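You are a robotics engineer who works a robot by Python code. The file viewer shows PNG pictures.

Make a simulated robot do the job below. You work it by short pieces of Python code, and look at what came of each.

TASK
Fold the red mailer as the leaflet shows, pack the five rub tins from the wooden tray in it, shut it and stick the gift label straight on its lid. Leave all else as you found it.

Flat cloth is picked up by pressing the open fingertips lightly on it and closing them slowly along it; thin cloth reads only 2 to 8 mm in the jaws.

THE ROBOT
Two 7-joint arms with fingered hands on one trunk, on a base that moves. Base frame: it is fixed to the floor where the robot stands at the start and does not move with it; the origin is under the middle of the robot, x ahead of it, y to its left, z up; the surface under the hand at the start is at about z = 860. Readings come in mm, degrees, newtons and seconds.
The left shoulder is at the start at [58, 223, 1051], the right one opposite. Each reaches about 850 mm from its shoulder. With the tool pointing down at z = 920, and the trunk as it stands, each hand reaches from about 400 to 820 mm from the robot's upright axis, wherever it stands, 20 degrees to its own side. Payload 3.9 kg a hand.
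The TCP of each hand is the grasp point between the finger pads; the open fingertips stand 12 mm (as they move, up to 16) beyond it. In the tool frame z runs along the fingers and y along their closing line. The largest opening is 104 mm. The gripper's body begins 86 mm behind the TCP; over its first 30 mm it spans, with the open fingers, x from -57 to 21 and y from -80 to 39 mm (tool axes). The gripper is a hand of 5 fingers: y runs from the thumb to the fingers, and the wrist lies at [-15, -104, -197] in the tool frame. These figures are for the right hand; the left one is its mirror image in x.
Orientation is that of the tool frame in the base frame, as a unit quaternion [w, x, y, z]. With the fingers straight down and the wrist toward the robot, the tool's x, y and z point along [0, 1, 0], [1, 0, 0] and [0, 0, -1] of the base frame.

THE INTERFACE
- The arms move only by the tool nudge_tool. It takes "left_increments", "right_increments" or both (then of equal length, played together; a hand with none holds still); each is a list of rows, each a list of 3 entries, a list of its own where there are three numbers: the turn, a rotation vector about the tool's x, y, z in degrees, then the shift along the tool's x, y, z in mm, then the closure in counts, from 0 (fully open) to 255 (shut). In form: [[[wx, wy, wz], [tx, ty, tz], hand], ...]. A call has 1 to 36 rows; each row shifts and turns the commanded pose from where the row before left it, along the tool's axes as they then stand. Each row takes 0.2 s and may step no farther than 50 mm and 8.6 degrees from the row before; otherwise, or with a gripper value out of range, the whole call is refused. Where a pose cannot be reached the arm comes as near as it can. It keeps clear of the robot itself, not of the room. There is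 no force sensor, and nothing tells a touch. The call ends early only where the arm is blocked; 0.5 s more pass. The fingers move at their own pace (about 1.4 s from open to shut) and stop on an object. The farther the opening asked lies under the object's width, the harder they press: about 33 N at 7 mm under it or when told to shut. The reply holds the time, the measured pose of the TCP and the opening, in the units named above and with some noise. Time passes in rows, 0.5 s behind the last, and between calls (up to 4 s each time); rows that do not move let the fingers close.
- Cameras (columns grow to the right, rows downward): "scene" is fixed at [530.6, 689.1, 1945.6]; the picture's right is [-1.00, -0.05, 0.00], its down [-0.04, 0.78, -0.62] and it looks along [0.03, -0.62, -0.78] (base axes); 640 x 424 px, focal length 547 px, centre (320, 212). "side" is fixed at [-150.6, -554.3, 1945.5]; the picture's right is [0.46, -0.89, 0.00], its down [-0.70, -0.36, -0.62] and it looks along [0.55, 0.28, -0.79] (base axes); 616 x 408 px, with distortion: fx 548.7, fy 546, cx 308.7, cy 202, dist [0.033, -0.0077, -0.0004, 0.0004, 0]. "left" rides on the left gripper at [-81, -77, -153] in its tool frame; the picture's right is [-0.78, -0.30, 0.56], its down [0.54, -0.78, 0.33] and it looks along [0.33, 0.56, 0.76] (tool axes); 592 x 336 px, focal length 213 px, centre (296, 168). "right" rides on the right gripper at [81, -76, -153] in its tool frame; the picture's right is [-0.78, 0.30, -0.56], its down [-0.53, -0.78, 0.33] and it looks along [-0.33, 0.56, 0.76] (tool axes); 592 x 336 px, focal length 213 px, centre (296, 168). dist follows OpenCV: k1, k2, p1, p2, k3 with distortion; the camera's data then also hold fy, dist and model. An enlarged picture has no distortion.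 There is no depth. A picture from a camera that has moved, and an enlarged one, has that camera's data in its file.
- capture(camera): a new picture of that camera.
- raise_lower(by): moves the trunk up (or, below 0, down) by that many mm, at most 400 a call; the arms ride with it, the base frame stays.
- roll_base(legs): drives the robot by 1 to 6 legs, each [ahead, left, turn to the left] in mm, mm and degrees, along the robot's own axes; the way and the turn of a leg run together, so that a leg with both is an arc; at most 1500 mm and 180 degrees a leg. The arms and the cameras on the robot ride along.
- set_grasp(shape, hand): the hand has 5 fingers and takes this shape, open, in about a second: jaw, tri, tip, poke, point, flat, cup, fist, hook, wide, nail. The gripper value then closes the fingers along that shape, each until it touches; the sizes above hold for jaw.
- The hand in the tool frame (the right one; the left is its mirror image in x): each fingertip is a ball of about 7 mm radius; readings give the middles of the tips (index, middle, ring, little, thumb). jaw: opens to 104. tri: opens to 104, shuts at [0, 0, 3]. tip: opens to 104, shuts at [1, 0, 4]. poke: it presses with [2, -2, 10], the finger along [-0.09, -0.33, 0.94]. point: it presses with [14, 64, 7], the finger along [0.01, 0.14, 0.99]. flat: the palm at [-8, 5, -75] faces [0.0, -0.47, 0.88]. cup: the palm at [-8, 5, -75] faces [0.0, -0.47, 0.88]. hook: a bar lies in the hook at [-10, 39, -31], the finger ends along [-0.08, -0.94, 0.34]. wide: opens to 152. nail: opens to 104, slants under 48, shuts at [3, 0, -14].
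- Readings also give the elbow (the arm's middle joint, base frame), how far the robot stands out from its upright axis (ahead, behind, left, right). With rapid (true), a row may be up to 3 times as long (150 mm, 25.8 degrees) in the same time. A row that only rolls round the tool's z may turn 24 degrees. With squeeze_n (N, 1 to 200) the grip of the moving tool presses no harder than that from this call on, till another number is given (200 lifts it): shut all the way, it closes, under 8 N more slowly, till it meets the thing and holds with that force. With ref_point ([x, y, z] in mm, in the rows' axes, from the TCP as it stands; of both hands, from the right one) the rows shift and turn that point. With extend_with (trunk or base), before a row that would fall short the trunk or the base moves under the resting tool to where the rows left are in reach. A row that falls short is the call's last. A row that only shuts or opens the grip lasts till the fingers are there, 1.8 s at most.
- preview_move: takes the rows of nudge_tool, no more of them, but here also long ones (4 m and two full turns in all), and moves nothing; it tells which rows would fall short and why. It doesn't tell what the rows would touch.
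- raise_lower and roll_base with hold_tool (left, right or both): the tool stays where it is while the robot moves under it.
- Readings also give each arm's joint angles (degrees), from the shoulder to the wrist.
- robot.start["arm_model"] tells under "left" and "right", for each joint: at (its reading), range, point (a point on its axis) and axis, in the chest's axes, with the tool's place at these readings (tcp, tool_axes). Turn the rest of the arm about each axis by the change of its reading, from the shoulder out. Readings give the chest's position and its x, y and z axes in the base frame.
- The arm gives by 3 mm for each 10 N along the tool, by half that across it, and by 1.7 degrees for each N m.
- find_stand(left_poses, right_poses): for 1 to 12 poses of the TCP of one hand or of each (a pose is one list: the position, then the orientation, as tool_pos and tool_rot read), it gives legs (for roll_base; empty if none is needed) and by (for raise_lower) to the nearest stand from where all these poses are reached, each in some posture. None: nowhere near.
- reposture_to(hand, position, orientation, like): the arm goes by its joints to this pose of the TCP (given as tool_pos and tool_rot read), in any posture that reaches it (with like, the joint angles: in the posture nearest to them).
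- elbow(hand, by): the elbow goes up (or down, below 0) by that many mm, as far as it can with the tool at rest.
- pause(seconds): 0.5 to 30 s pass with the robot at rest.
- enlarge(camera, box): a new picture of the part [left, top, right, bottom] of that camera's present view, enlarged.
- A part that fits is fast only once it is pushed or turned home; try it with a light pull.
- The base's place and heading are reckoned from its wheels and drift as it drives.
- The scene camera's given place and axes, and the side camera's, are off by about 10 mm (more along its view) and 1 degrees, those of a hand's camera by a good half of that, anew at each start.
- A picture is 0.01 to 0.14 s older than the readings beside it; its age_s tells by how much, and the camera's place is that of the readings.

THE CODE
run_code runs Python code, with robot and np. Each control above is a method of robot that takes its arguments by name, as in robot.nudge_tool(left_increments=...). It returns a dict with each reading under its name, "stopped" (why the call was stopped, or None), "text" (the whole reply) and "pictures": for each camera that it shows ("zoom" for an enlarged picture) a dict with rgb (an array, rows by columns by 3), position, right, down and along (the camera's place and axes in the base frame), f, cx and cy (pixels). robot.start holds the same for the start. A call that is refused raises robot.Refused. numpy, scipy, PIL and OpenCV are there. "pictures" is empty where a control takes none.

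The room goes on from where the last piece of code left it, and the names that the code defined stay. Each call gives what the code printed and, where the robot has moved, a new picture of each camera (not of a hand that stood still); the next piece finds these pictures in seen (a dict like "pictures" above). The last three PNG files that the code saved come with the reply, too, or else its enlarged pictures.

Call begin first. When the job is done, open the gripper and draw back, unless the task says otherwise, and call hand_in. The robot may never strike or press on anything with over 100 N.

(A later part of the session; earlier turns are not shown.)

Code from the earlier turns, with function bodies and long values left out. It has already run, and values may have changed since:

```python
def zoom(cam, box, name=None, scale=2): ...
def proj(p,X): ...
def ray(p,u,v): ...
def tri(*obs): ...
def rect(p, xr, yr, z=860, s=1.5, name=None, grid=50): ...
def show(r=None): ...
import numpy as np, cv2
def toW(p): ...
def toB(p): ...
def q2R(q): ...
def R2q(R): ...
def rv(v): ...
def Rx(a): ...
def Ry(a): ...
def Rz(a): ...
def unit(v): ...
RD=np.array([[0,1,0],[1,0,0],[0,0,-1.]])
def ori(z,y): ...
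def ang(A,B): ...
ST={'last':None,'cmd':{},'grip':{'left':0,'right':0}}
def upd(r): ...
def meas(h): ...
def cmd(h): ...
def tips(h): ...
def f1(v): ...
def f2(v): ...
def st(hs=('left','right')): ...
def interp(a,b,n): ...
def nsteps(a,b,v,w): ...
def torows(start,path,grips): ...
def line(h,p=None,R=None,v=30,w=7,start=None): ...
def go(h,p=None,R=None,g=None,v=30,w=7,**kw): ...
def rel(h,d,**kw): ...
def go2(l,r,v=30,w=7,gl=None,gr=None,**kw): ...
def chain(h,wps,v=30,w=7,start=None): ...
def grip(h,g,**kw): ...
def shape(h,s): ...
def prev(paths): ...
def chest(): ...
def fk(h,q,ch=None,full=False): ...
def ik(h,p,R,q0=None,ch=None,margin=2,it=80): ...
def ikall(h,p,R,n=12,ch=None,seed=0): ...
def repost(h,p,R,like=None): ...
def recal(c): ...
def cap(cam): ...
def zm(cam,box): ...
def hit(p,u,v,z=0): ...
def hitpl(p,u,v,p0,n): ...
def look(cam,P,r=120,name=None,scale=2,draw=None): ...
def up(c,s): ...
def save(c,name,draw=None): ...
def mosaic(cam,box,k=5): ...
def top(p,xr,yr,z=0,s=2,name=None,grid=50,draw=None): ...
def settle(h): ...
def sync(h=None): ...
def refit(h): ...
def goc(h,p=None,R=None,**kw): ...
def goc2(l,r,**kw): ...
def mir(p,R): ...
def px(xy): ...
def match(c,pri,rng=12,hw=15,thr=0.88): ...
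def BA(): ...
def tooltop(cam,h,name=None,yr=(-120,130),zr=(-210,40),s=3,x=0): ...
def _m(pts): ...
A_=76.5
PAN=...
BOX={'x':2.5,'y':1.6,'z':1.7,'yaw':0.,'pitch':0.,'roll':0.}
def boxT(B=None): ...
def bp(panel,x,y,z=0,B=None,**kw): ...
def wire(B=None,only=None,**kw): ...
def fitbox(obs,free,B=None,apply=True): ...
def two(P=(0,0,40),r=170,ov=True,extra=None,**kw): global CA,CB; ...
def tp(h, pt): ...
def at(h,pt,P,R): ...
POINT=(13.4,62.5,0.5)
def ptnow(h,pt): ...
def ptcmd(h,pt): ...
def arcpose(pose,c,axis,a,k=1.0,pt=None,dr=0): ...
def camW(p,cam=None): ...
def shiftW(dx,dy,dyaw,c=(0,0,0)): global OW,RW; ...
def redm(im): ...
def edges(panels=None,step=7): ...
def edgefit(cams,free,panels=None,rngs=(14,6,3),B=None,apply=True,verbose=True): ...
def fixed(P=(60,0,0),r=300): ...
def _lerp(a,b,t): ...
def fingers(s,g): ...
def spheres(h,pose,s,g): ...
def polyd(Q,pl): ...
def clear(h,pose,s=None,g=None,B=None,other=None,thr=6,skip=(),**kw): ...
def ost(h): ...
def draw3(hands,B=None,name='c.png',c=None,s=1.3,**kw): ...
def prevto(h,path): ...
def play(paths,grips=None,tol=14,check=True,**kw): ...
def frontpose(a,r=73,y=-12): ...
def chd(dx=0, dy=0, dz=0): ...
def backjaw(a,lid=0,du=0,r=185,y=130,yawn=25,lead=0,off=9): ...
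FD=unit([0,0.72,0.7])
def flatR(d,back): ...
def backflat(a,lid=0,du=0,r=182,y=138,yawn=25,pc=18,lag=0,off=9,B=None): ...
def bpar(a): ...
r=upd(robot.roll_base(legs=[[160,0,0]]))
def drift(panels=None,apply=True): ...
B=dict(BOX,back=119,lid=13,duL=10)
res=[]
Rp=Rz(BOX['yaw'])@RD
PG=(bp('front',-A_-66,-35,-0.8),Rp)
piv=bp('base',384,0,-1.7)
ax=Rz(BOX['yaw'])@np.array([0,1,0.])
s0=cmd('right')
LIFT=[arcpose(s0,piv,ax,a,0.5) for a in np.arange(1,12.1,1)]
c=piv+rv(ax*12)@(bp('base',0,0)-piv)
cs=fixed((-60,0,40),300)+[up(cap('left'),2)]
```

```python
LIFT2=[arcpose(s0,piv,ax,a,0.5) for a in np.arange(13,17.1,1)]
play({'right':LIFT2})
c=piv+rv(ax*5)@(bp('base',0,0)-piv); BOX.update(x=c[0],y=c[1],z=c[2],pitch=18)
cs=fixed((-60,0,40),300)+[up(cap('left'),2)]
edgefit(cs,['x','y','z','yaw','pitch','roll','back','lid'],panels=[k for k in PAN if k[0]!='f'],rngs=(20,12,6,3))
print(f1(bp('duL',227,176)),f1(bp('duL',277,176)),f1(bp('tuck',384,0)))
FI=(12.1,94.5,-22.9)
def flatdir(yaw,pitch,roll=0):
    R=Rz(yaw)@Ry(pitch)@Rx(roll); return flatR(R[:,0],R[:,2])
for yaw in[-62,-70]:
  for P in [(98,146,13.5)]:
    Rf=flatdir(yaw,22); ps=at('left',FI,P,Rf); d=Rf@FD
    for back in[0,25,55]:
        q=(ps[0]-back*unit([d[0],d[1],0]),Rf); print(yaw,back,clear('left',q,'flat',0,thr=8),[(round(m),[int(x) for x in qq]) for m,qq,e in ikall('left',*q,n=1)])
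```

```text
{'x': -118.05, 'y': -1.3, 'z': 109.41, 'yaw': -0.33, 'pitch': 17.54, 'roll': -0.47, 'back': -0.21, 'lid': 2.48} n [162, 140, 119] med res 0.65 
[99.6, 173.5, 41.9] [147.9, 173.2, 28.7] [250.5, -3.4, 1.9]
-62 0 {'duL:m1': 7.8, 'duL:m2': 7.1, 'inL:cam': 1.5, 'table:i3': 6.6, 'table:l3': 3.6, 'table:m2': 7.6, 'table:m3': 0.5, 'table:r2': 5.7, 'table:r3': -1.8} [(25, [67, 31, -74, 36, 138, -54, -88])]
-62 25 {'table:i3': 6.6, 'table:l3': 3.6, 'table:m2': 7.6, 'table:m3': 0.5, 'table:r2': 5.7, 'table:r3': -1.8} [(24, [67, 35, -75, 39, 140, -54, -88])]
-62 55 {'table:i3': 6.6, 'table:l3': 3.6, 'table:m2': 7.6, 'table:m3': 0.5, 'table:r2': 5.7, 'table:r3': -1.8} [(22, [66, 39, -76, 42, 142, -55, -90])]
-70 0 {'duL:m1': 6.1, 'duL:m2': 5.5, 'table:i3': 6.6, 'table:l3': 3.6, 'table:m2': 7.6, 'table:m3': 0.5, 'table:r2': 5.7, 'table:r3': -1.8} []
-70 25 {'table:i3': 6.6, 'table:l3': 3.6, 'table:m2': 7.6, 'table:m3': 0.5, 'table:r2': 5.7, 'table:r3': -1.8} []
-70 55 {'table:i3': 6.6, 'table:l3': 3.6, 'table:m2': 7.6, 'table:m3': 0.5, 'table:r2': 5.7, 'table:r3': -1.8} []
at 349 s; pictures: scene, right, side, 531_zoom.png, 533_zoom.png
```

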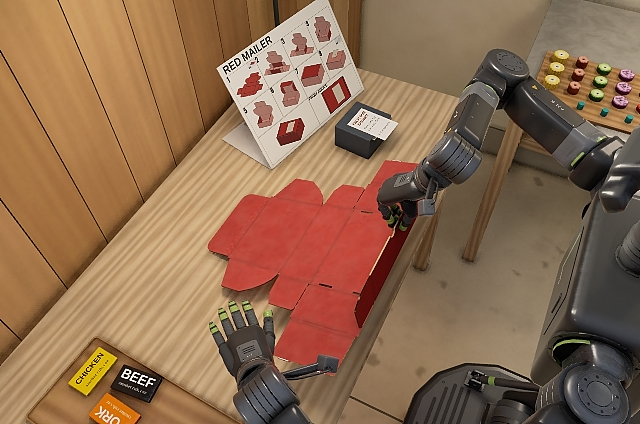

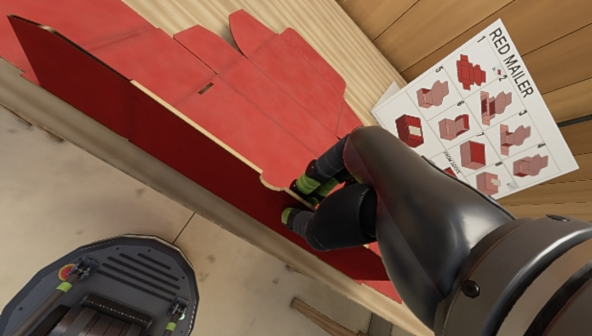

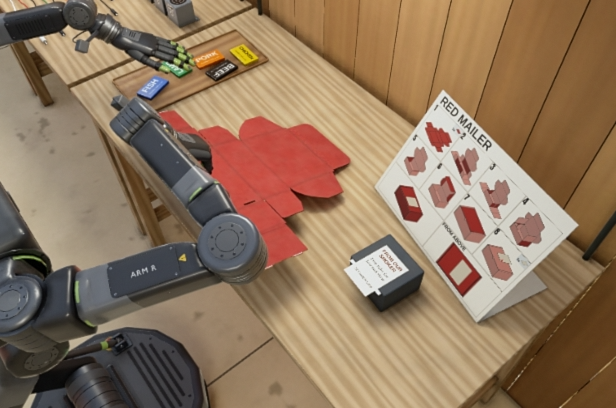

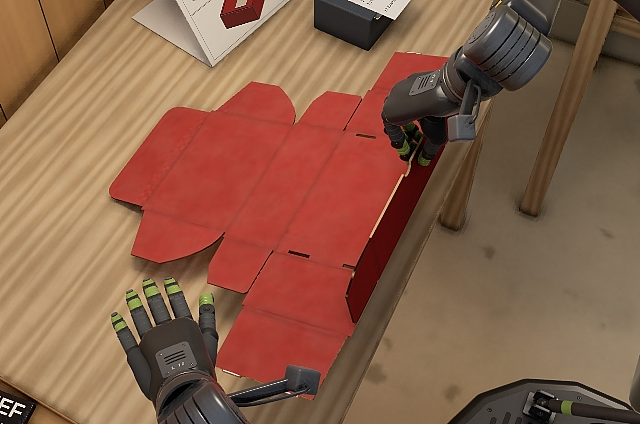

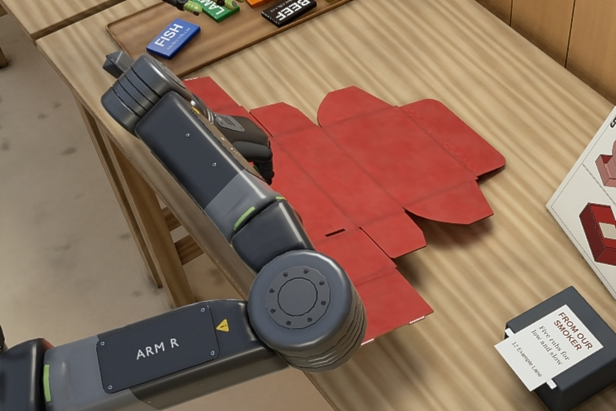

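```python
Rf=flatdir(-63,22); PI_=at('left',FI,(101,148,17),Rf); d=Rf@FD; dh=unit([d[0],d[1],0]); pre=PI_[0]-55*dh
print(clear('left',PI_,'flat',0,thr=8))
path=chain('left',[(pre+[0,0,90],Rf)])
for ps in path[::2]: print(clear('left',ps,thr=15),end=' ')
play({'left':path}); refit('left'); goc('left',pre,Rf,v=15); st('left'); print(f1(tips('left')[:,2]))
go('left',*PI_,v=8); st('left'); print([f1(t) for t in tips('left')])
two((40,150,30),160)
```

```text
{'duL:i2': 6.0, 'duL:m1': 6.3, 'duL:m2': 3.5, 'duL:r2': 7.8, 'inL:cam': 3.2, 'table:l3': 7.1, 'table:m3': 4.0, 'table:r3': 1.7}
{} {} {} left flat p [51.7, 274.5, -39.9] err [0.5, 1.3, 0.0] aerr 0.3 z [0.17, -0.33, -0.93] y [0.43, -0.82, 0.38] w 96.0 q [67, 39, -73, 41, 139, -59, -89] elb [-307, 415, 188]
[18.6, 18.1, 18.6, 21.8, 25.0]
left flat p [74.8, 222.3, -40.8] err [-1.2, -1.4, -0.9] aerr 0.3 z [0.17, -0.33, -0.93] y [0.43, -0.82, 0.38] w 96.0 q [69, 32, -75, 37, 139, -56, -88] elb [-283, 381, 187]
[[101.2, 145.7, 17.7], [127.3, 145.9, 17.2], [140.9, 164.1, 17.7], [150.6, 196.7, 20.9], [54.2, 172.8, 24.1]]
at 355 s; pictures: scene, left, side, a.png, b.png
```

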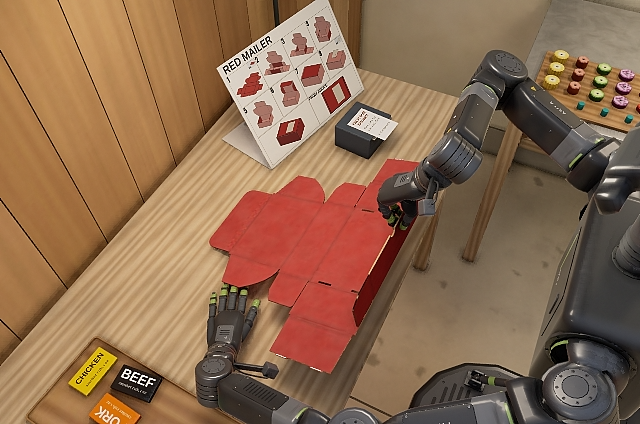

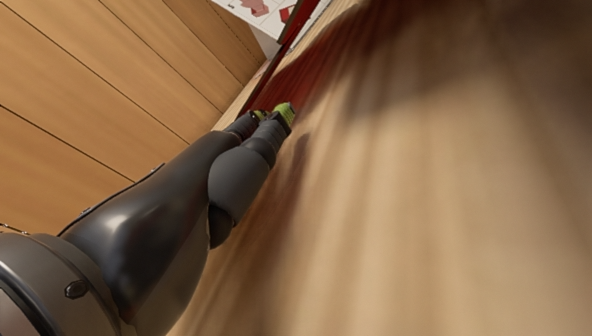

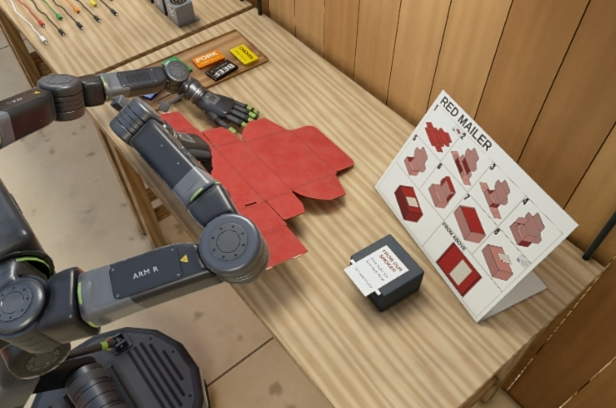

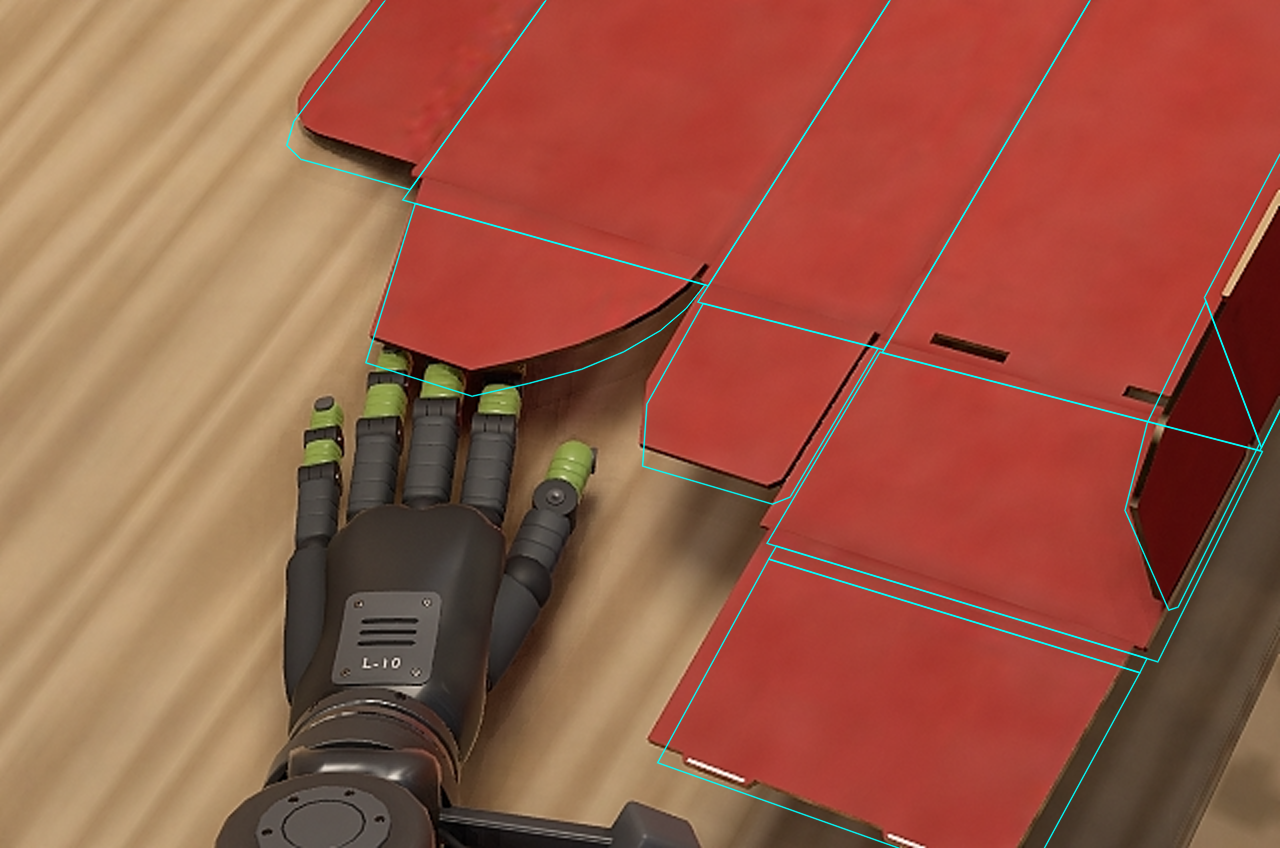

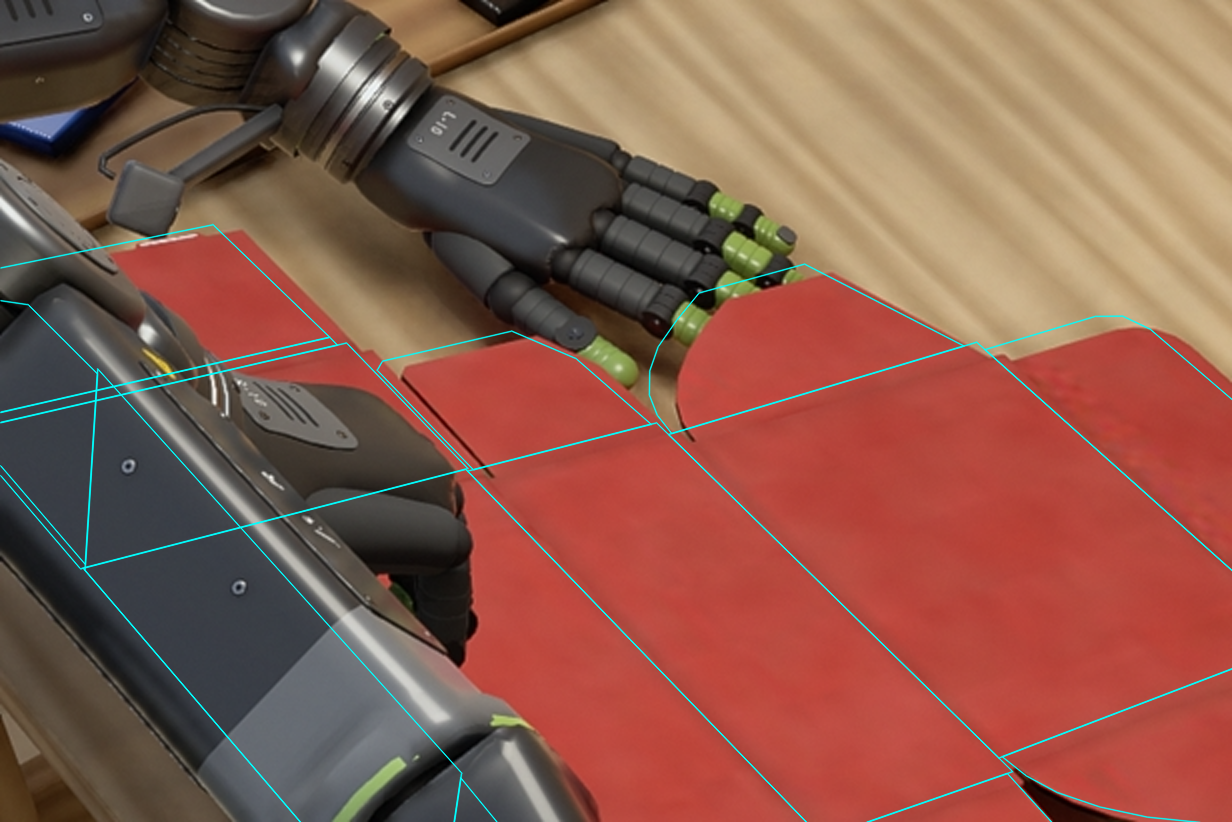

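```python
cs=fixed((-60,0,40),300)
NF=[k for k in PAN if k[0]!='f']
edgefit(cs,['x','y','z','yaw','pitch','roll','back','lid'],panels=NF,rngs=(20,12,6,3))
down=[arcpose(s0,piv,ax,a,0.5) for a in np.arange(16,5.9,-1)]
play({'right':down})
c=piv+rv(ax*-11)@(bp('base',0,0)-piv); BOX.update(x=c[0],y=c[1],z=c[2],pitch=6)
cs=fixed((-60,0,40),300)
edgefit(cs,['x','y','z','yaw','pitch','roll','back','lid'],panels=NF,rngs=(30,20,12,6,3)); st()
two((0,100,30),220)
```

```text
{'x': -115.88, 'y': -5.6, 'z': 108.73, 'yaw': -1.79, 'pitch': 17.61, 'roll': -1.09, 'back': -0.55, 'lid': 3.96} n [152, 122] med res 0.40 
{'x': -133.46, 'y': -6.53, 'z': 42.78, 'yaw': -4.79, 'pitch': 7.27, 'roll': 2.68, 'back': -0.33, 'lid': 4.06} n [151, 166] med res 0.35 
left flat p [75.0, 222.5, -40.4] err [-1.0, -1.2, -0.5] aerr 0.3 z [0.17, -0.33, -0.93] y [0.43, -0.82, 0.38] w 96.0 q [69, 32, -75, 37, 139, -56, -88] elb [-283, 381, 187]
right jaw p [-206.5, -37.0, 115.7] err [0.4, -0.2, 1.1] aerr 0.4 z [-0.06, -0.0, -1.0] y [1.0, 0.05, -0.06] w 0.0 q [96, 28, -88, 132, 60, -96, 99] elb [-250, -358, 315]
at 358 s; pictures: scene, right, side, a.png, b.png
```

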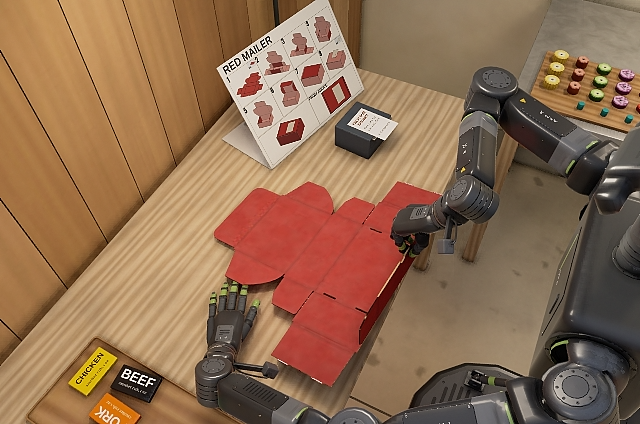

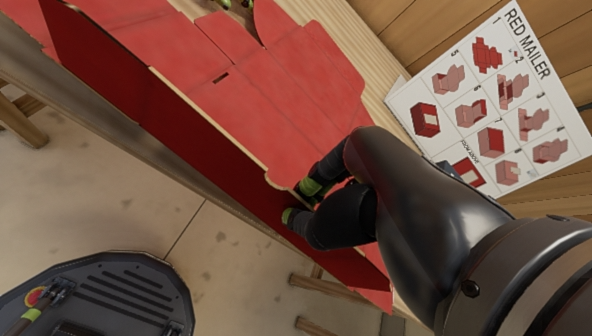

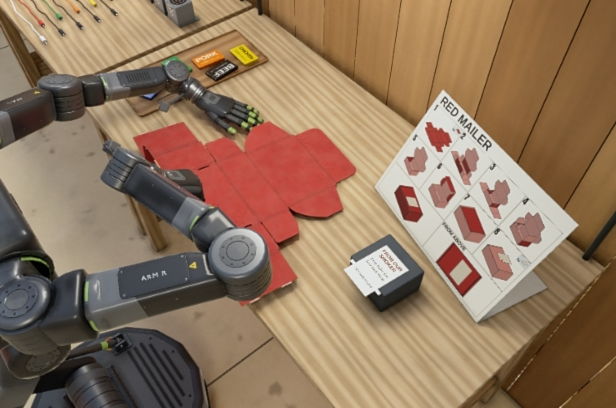

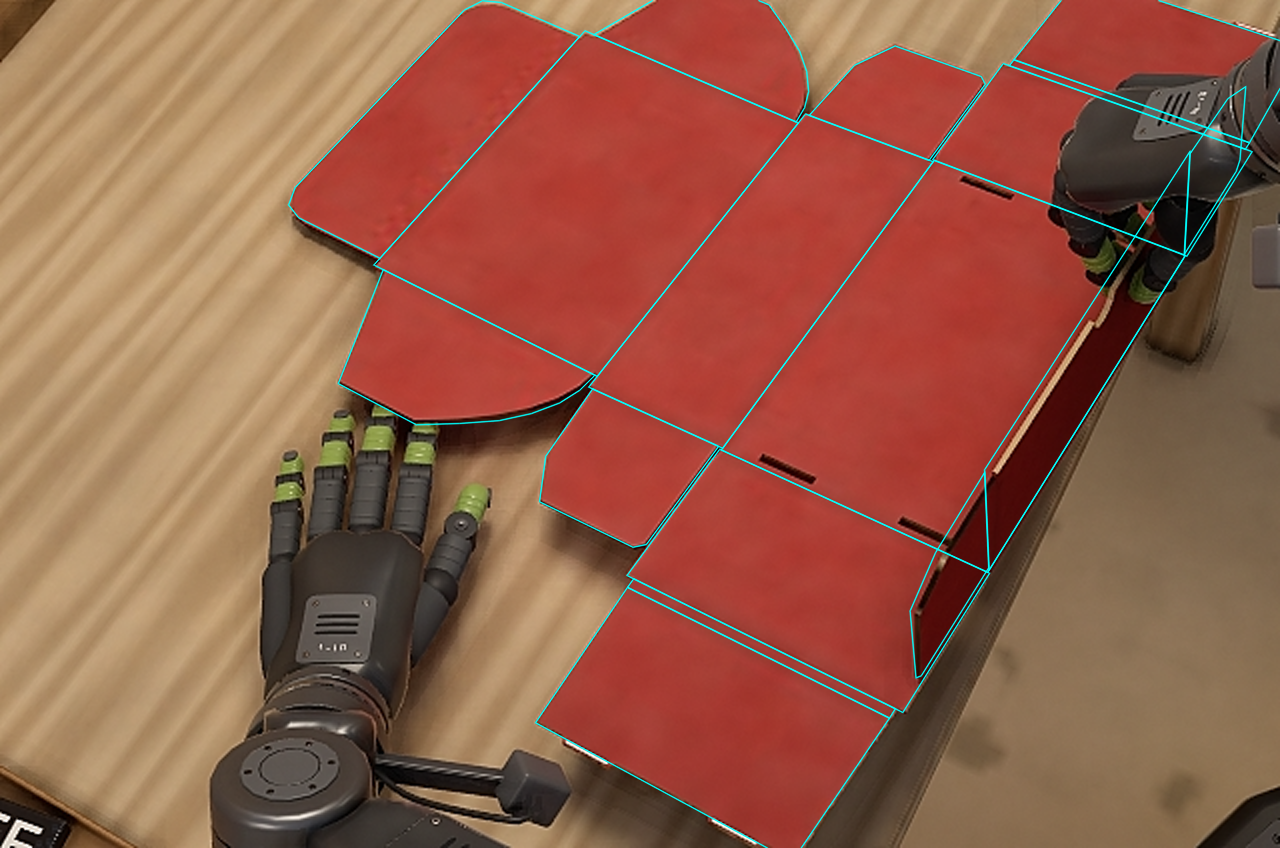

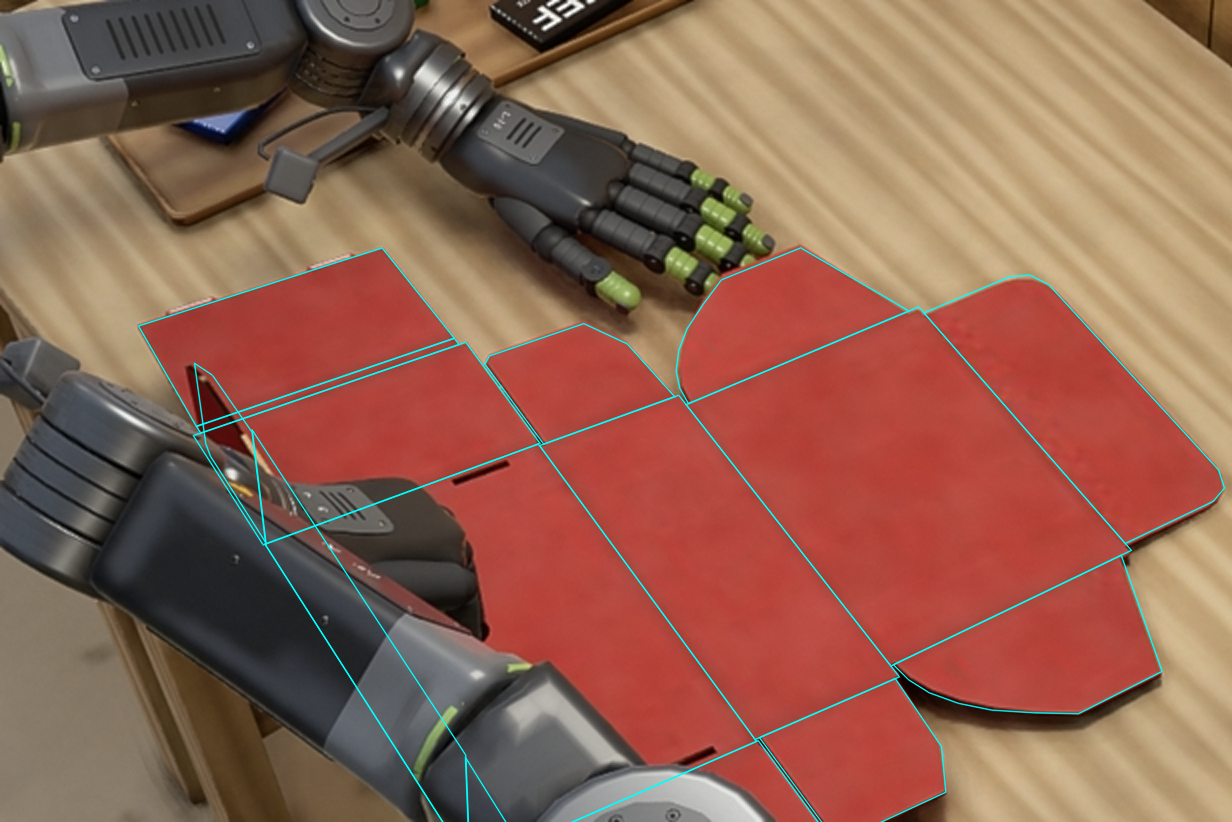

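```python
upp=[arcpose(s0,piv,ax,a,0.5) for a in np.arange(7,19.1,1)]
play({'right':upp})
c=piv+rv(ax*13)@(bp('base',0,0)-piv); BOX.update(x=c[0],y=c[1],z=c[2],pitch=19.5,roll=0)
cs=fixed((-60,0,40),300)
edgefit(cs,['x','y','z','yaw','pitch','roll','back','lid'],panels=NF,rngs=(30,20,12,6,3)); print(f1(bp('duL',227,176)),f1(bp('duL',277,176)),f1(bp('duL',227,103)))
for pit,P in [(16,(95,120,22)),(14,(95,120,25)),(12,(92,120,27))]:
    Rf=flatdir(-68,pit); ps=at('left',FI,P,Rf); print(pit,clear('left',ps,thr=10),[(round(m),[int(x) for x in qq]) for m,qq,e in ikall('left',*ps,n=1)],f1(ps[0]+ps[1]@[15,-104,-197]))
look('side',(-20,380,20),200,'a.png');look('scene',(40,330,20),200,'b.png');
```

```text
{'x': -112.31, 'y': -7.31, 'z': 122.28, 'yaw': -6.39, 'pitch': 19.61, 'roll': -0.23, 'back': -0.77, 'lid': 3.78} n [163, 105] med res 0.38 
[120.2, 143.8, 47.7] [167.9, 138.4, 33.4] [112.2, 71.2, 48.0]
16 {'table:l3': 9.5, 'table:r3': 6.6, 'table:t1': 8.2} [(21, [68, 23, -70, 23, 142, -64, -97])] [23.8, 368.6, 81.7]
14 {'table:r3': 9.6, 'table:t1': 7.7} [(19, [68, 22, -69, 21, 144, -66, -99])] [23.1, 370.4, 75.7]
12 {'table:t1': 6.2, 'table:wr': 5.6} [(19, [67, 23, -68, 21, 145, -66, -101])] [19.5, 371.9, 68.6]
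at 361 s; pictures: scene, right, side, a.png, b.png
```

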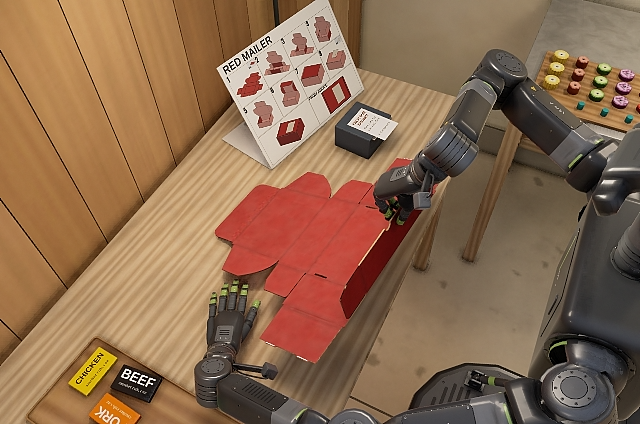

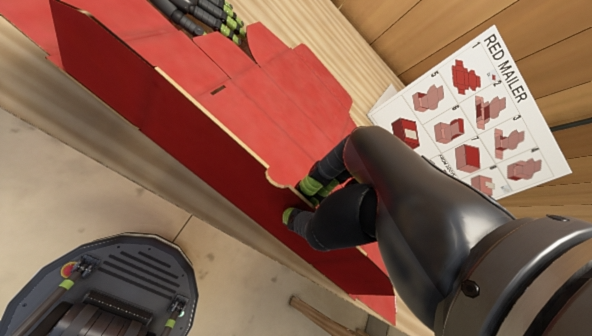

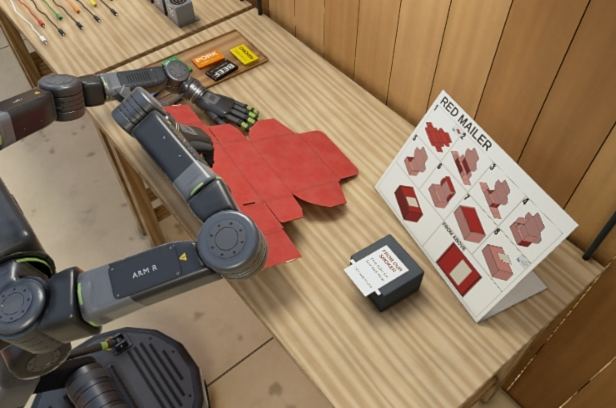

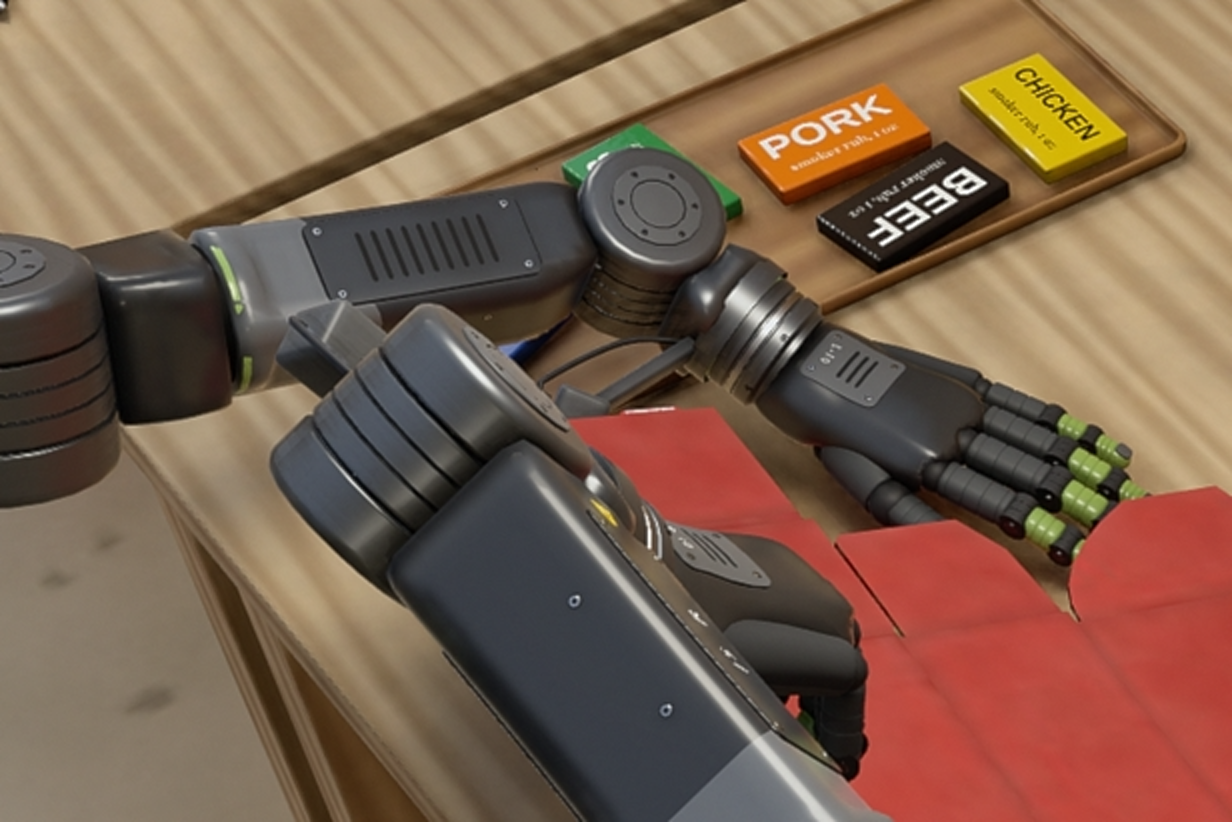

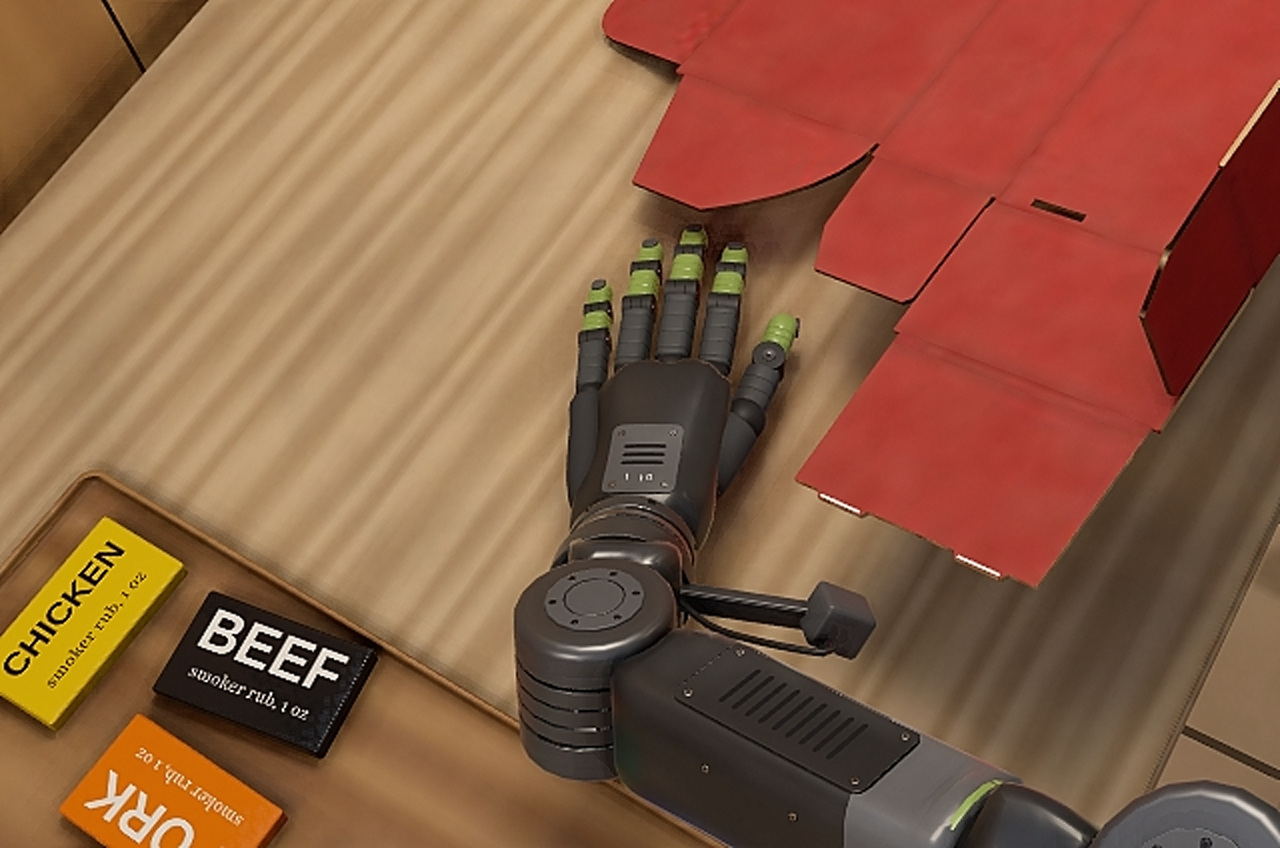

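```python
Rf=flatdir(-66,15); goc('left',*at('left',FI,(85,200,25),Rf),v=12)
grip('right',255,squeeze_n=35)
p,R=cmd('right'); go('right',p+[0,0,0],Rz(9)@R,w=1.5)
cs=fixed((-60,0,40),300); BOX['yaw']=-2
edgefit(cs,['x','y','z','yaw','pitch','roll','back','lid'],panels=NF,rngs=(40,30,20,12,6,3)); print(f1(bp('duL',227,176)),f1(bp('duL',277,176))); st(); print(ST['last']['right_fingertips'])
two((0,50,40),260)
```

```text
{'x': -114.55, 'y': -2.5, 'z': 121.14, 'yaw': 1.96, 'pitch': 19.15, 'roll': -3.43, 'back': -0.49, 'lid': 3.86} n [161, 123] med res 0.46 
[91.2, 180.5, 39.8] [139.3, 182.3, 26.2]
left flat p [65.6, 269.2, -40.5] err [-1.2, -0.6, 0.4] aerr 0.2 z [0.2, -0.45, -0.87] y [0.35, -0.8, 0.49] w 96.0 q [67, 16, 46, 12, 30, -86, -105] elb [-262, 332, 175]
right jaw p [-169.3, -35.1, 211.8] err [0.4, -0.1, -0.4] aerr 0.3 z [-0.16, -0.03, -0.99] y [0.97, 0.2, -0.16] w 0.0 q [104, 29, -77, 116, 79, -95, 75] elb [-254, -363, 358]
[[6.8, 4.4, 4.5], [-10.1, 2.2, 2.6], [-27.3, 1.0, -0.3], [-41.8, 0.6, -13.0], [0.9, -8.2, 3.1]]
at 368 s; pictures: scene, right, left, side, a.png, b.png
```

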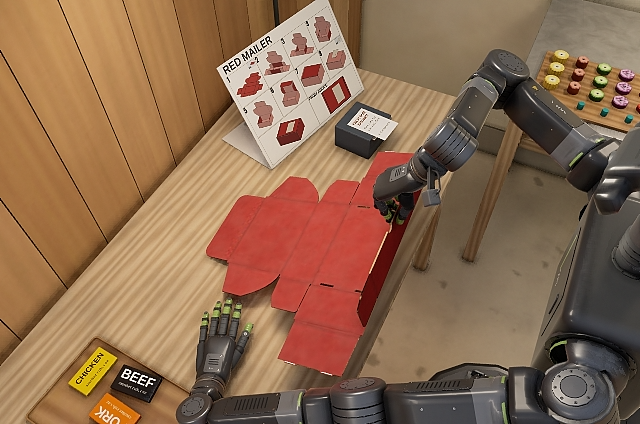

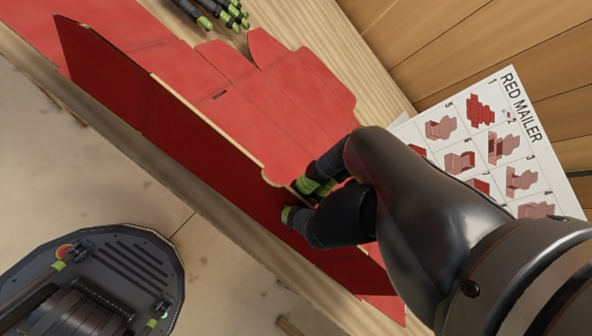

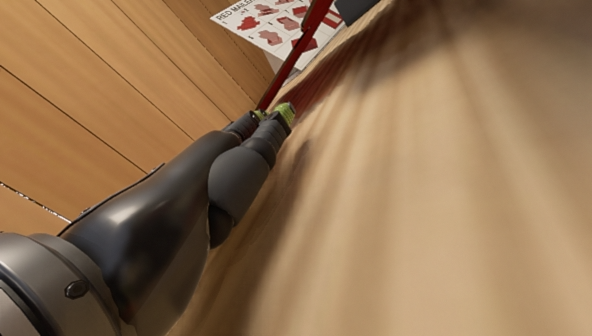

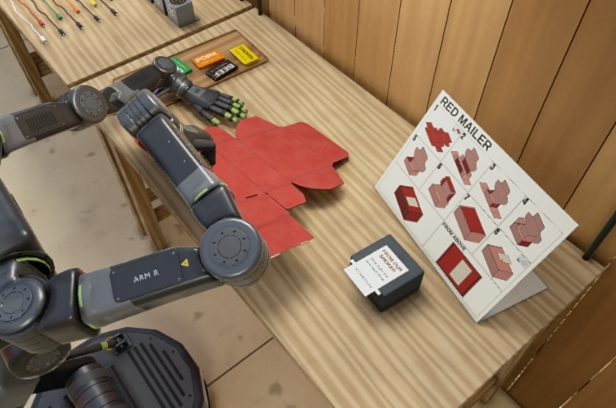

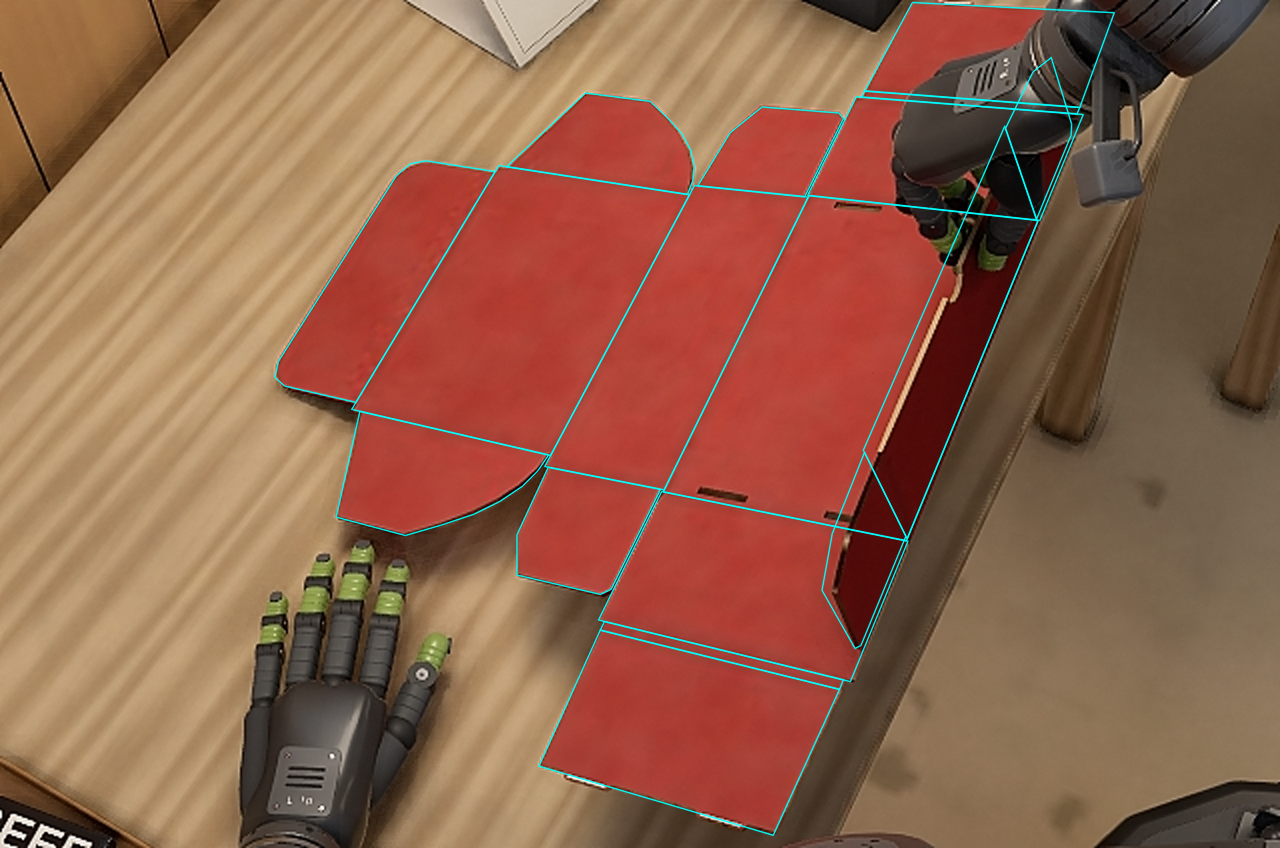

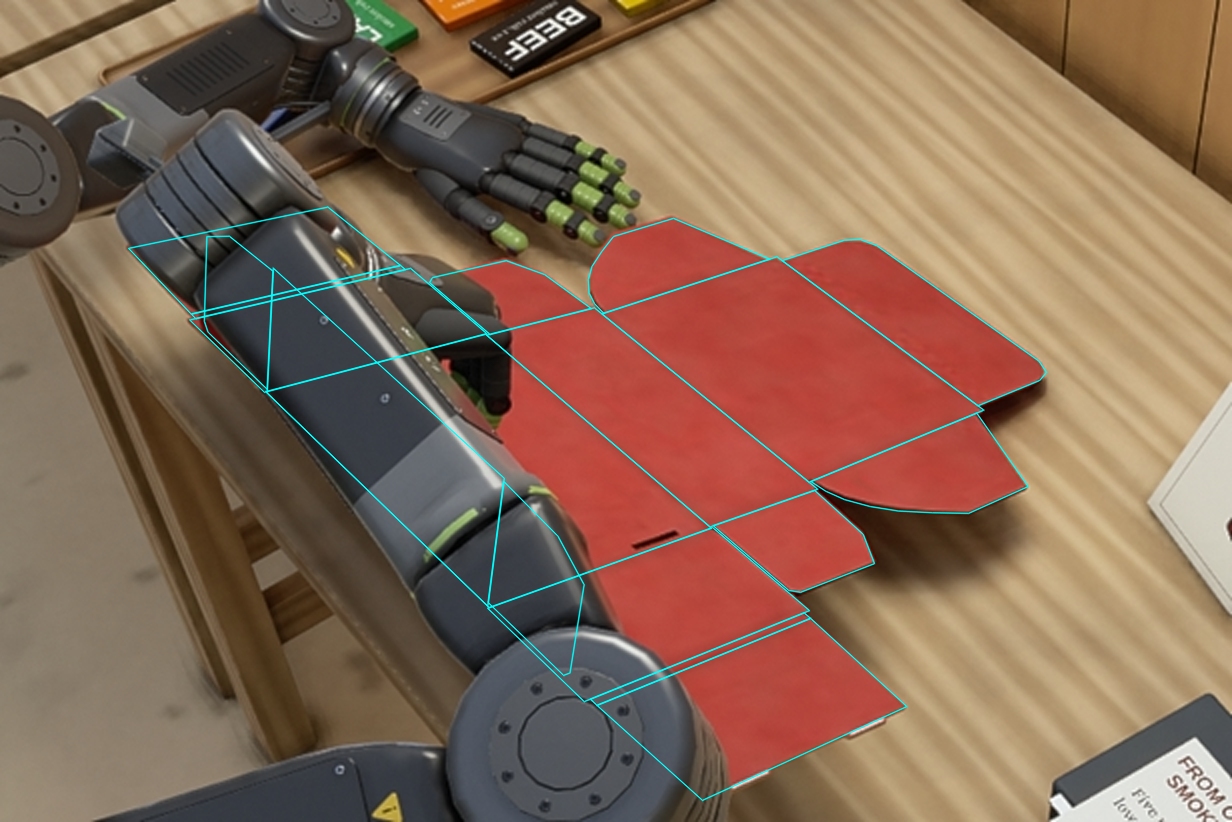

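```python
for i in range(3):
    rel('left',[0,8,30],v=10); st('left')
r=upd(robot.elbow(hand='left',by=60)); st('left'); print(r['text'][-200:])
```

```text
left flat p [68.0, 277.9, -10.0] err [1.1, 0.1, 0.9] aerr 0.3 z [0.2, -0.45, -0.87] y [0.35, -0.8, 0.49] w 96.0 q [66, 14, 46, 23, 30, -92, -100] elb [-260, 316, 170]
left flat p [66.2, 284.1, 19.5] err [-0.6, -1.7, 0.4] aerr 0.2 z [0.2, -0.45, -0.87] y [0.35, -0.8, 0.49] w 96.0 q [66, 12, 46, 30, 31, -97, -96] elb [-258, 311, 169]
left flat p [65.3, 291.3, 48.0] err [-1.5, -2.5, -1.1] aerr 0.2 z [0.2, -0.45, -0.87] y [0.35, -0.8, 0.49] w 96.0 q [67, 12, 46, 34, 31, -100, -92] elb [-255, 307, 175]
left flat p [65.1, 291.3, 48.2] err [-1.7, -2.5, -0.9] aerr 0.3 z [0.2, -0.45, -0.87] y [0.35, -0.8, 0.49] w 96.0 q [81, 7, 95, 34, -23, -102, -108] elb [-233, 283, 231]
ading: [69.1, 219.7, -24.1]
stands out: [718.0, 380.0, 523.0, 429.0]
chest position: [56.1, 228.1, 1160.5]
chest axes: [[0.9133, -0.404, -0.0524], [0.4045, 0.9145, -0.0005], [0.0482, -0.0208, 0.9986]]
at 374 s; pictures: scene, left, side
```

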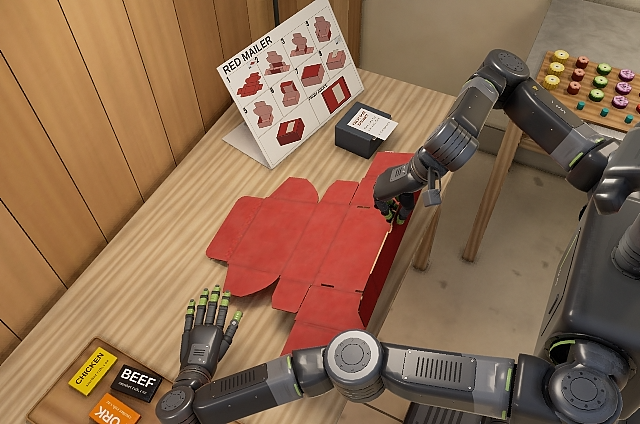

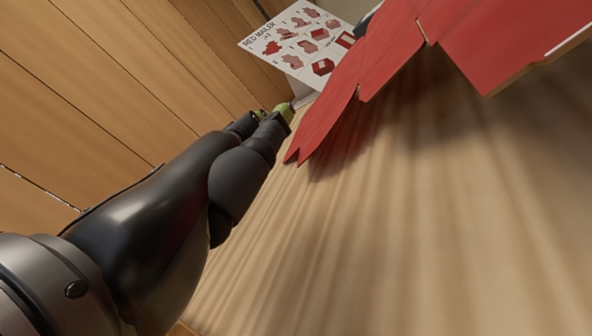

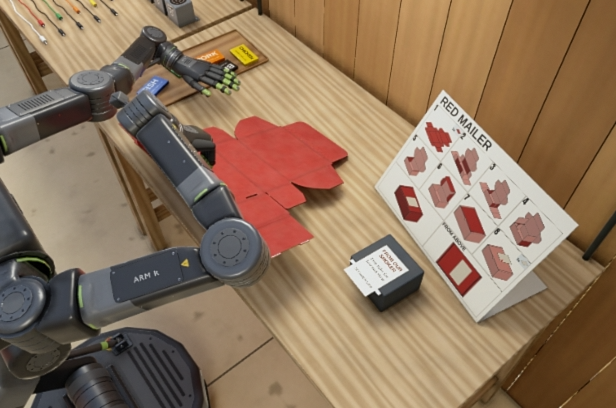

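```python
rel('left',[-20,20,50],v=15)
Rd=Rz(9)
down=[(p,Rd@R) for p,R in [arcpose(s0,piv,ax,a,0.5) for a in np.arange(18,-0.1,-1.5)]]
play({'right':down}); st()
BOX.update(x=-145,y=0,z=1.7,pitch=0,roll=0,back=0,lid=0,front=93)
cs=fixed((-60,0,40),300); edgefit(cs,['x','y','yaw'],panels=NF,rngs=(30,20,12,6,3))
GJ=90; JI=(6,39.6,3.4)
def backjaw(a,lid=13,du=5,r=185,y=128,yawn=25,lead=0,off=9,px=12):
    B=dict(BOX,back=a,lid=lid,duL=du); R,t=boxT(B)['lid']
    Rr=ori(R@Rz(yawn)@np.array([0,-1,0.]),R@np.array([0,0,-1.]))@Rx(px)@Rz(lead)
    return at('left',JI,bp('duL',A_+r,y,-off,B=B),Rr),B
def jpar(a):
    I=lambda v:np.interp(a,[8,20,40,70,95,125],v)
    return dict(lid=I([6,12,13,13,13,13]),du=I([2,5,5,5,5,5]),yawn=I([25,22,15,5,0,0]),lead=I([0,0,0,0,0,0]),px=I([8,10,10,10,10,10]))
HR=at('right',POINT,bp('base',42,55,7),Rz(BOX['yaw']-3)@Ry(-5)@RD)
q=np.array([78,37,-88,66,-68,34,-48.])
for a in [10,15,20,30,45,60,75,90,105,119]:
    ps,B=backjaw(a,**jpar(a)); q,e=ik('left',*ps,q0=q)
    print(a,f1(ps[0]),clear('left',ps,'jaw',GJ,B=B,other=(HR,'point',0),thr=4),clear('right',HR,'point',0,B=B,skip=('base:i3','table')),[int(x) for x in q],round(e,1),[int(x) for x in fk('left',q,None,True)[2][[3,5]].ravel()])
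```

```text
left flat p [47.2, 312.8, 97.5] err [0.4, -1.0, -1.6] aerr 0.2 z [0.2, -0.45, -0.87] y [0.35, -0.8, 0.49] w 96.0 q [87, 5, 95, 45, -27, -111, -109] elb [-225, 272, 261]
right jaw p [-217.3, -38.3, 69.4] err [-0.9, -1.1, 2.2] aerr 0.4 z [-0.01, 0.0, -1.0] y [0.98, 0.2, -0.0] w 0.0 q [89, 31, -94, 136, 47, -91, 95] elb [-253, -371, 277]
{'x': -146.72, 'y': 2.07, 'yaw': 3.59} n [190, 201] med res 0.57 
10 [82.4, 150.9, 72.6] {'duL:i1': -0.9, 'duL:i2': -1.5, 'duL:i3': -0.7, 'duL:l1': 4.0, 'duL:l3': 3.0, 'duL:m3': 0.0, 'duL:r3': 0.9, 'table:r1': 3.2, 'table:r2': 3.7} {} [59, 41, -64, 68, -50, 33, -87] 0.0 [-328, 430, 160, -47, 328, 114]
15 [72.5, 151.1, 89.9] {'duL:i1': 0.4, 'duL:i2': -1.0, 'duL:i3': -0.2, 'duL:l3': 3.3, 'duL:m3': -0.1, 'duL:r3': 0.8} {} [55, 42, -59, 71, -49, 32, -96] 0.0 [-339, 435, 150, -57, 331, 114]
20 [60.7, 151.3, 105.8] {'duL:i1': 1.8, 'duL:i2': -0.4, 'duL:i3': 0.2, 'duL:l3': 3.6, 'duL:m3': -0.3, 'duL:r3': 0.7} {} [51, 42, -54, 74, -47, 31, -105] 0.0 [-350, 437, 139, -66, 334, 114]
30 [40.1, 150.5, 129.2] {'duL:i1': 1.9, 'duL:i2': -0.4, 'duL:i3': 0.2, 'duL:l3': 3.9, 'duL:m3': -0.2, 'duL:r3': 0.9} {} [48, 43, -48, 78, -47, 32, -116] 0.0 [-363, 443, 132, -78, 340, 124]
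45 [2.6, 149.0, 156.6] {'duL:i1': 2.0, 'duL:i2': -0.4, 'duL:i3': 0.2, 'duL:m3': -0.1, 'duL:r3': 1.1} {} [43, 45, -41, 86, -47, 33, -131] 0.1 [-384, 454, 124, -101, 345, 139]
60 [-40.0, 147.0, 173.2] {'duL:i1': 2.0, 'duL:i2': -0.4, 'duL:i3': 0.2, 'duL:m3': 0.1, 'duL:r3': 1.4} {} [36, 48, -34, 94, -47, 33, -144] 0.0 [-410, 464, 115, -131, 349, 149]
75 [-85.6, 144.6, 178.2] {'duL:i1': 2.0, 'duL:i2': -0.3, 'duL:i3': 0.2, 'duL:m3': 0.2, 'duL:r3': 1.6} {} [27, 49, -26, 102, -47, 33, -159] 0.0 [-442, 471, 103, -168, 350, 150]
90 [-131.1, 142.1, 171.0] {'duL:i1': 2.0, 'duL:i2': -0.3, 'duL:i3': 0.2, 'duL:m3': 0.2, 'duL:r3': 1.8} {} [13, 40, -9, 109, -57, 40, -170] 0.1 [-484, 439, 53, -207, 349, 137]
105 [-173.1, 139.6, 151.9] {'duL:i1': 2.0, 'duL:i2': -0.3, 'duL:i3': 0.2, 'duL:m3': 0.3, 'duL:r3': 1.8} {} [7, 1, 20, 114, -84, 79, -170] 29.2 [-501, 242, -27, -246, 338, 105]
119 [-206.6, 137.5, 124.6] {'duL:i1': 2.0, 'duL:i2': -0.3, 'duL:i3': 0.2, 'duL:m3': 0.3, 'duL:r3': 1.8} {} [4, 1, 22, 120, -83, 84, -170] 74.1 [-519, 241, -30, -274, 343, 116]
at 378 s; pictures: scene, right, left, side, 605_zoom.png, 607_zoom.png
```

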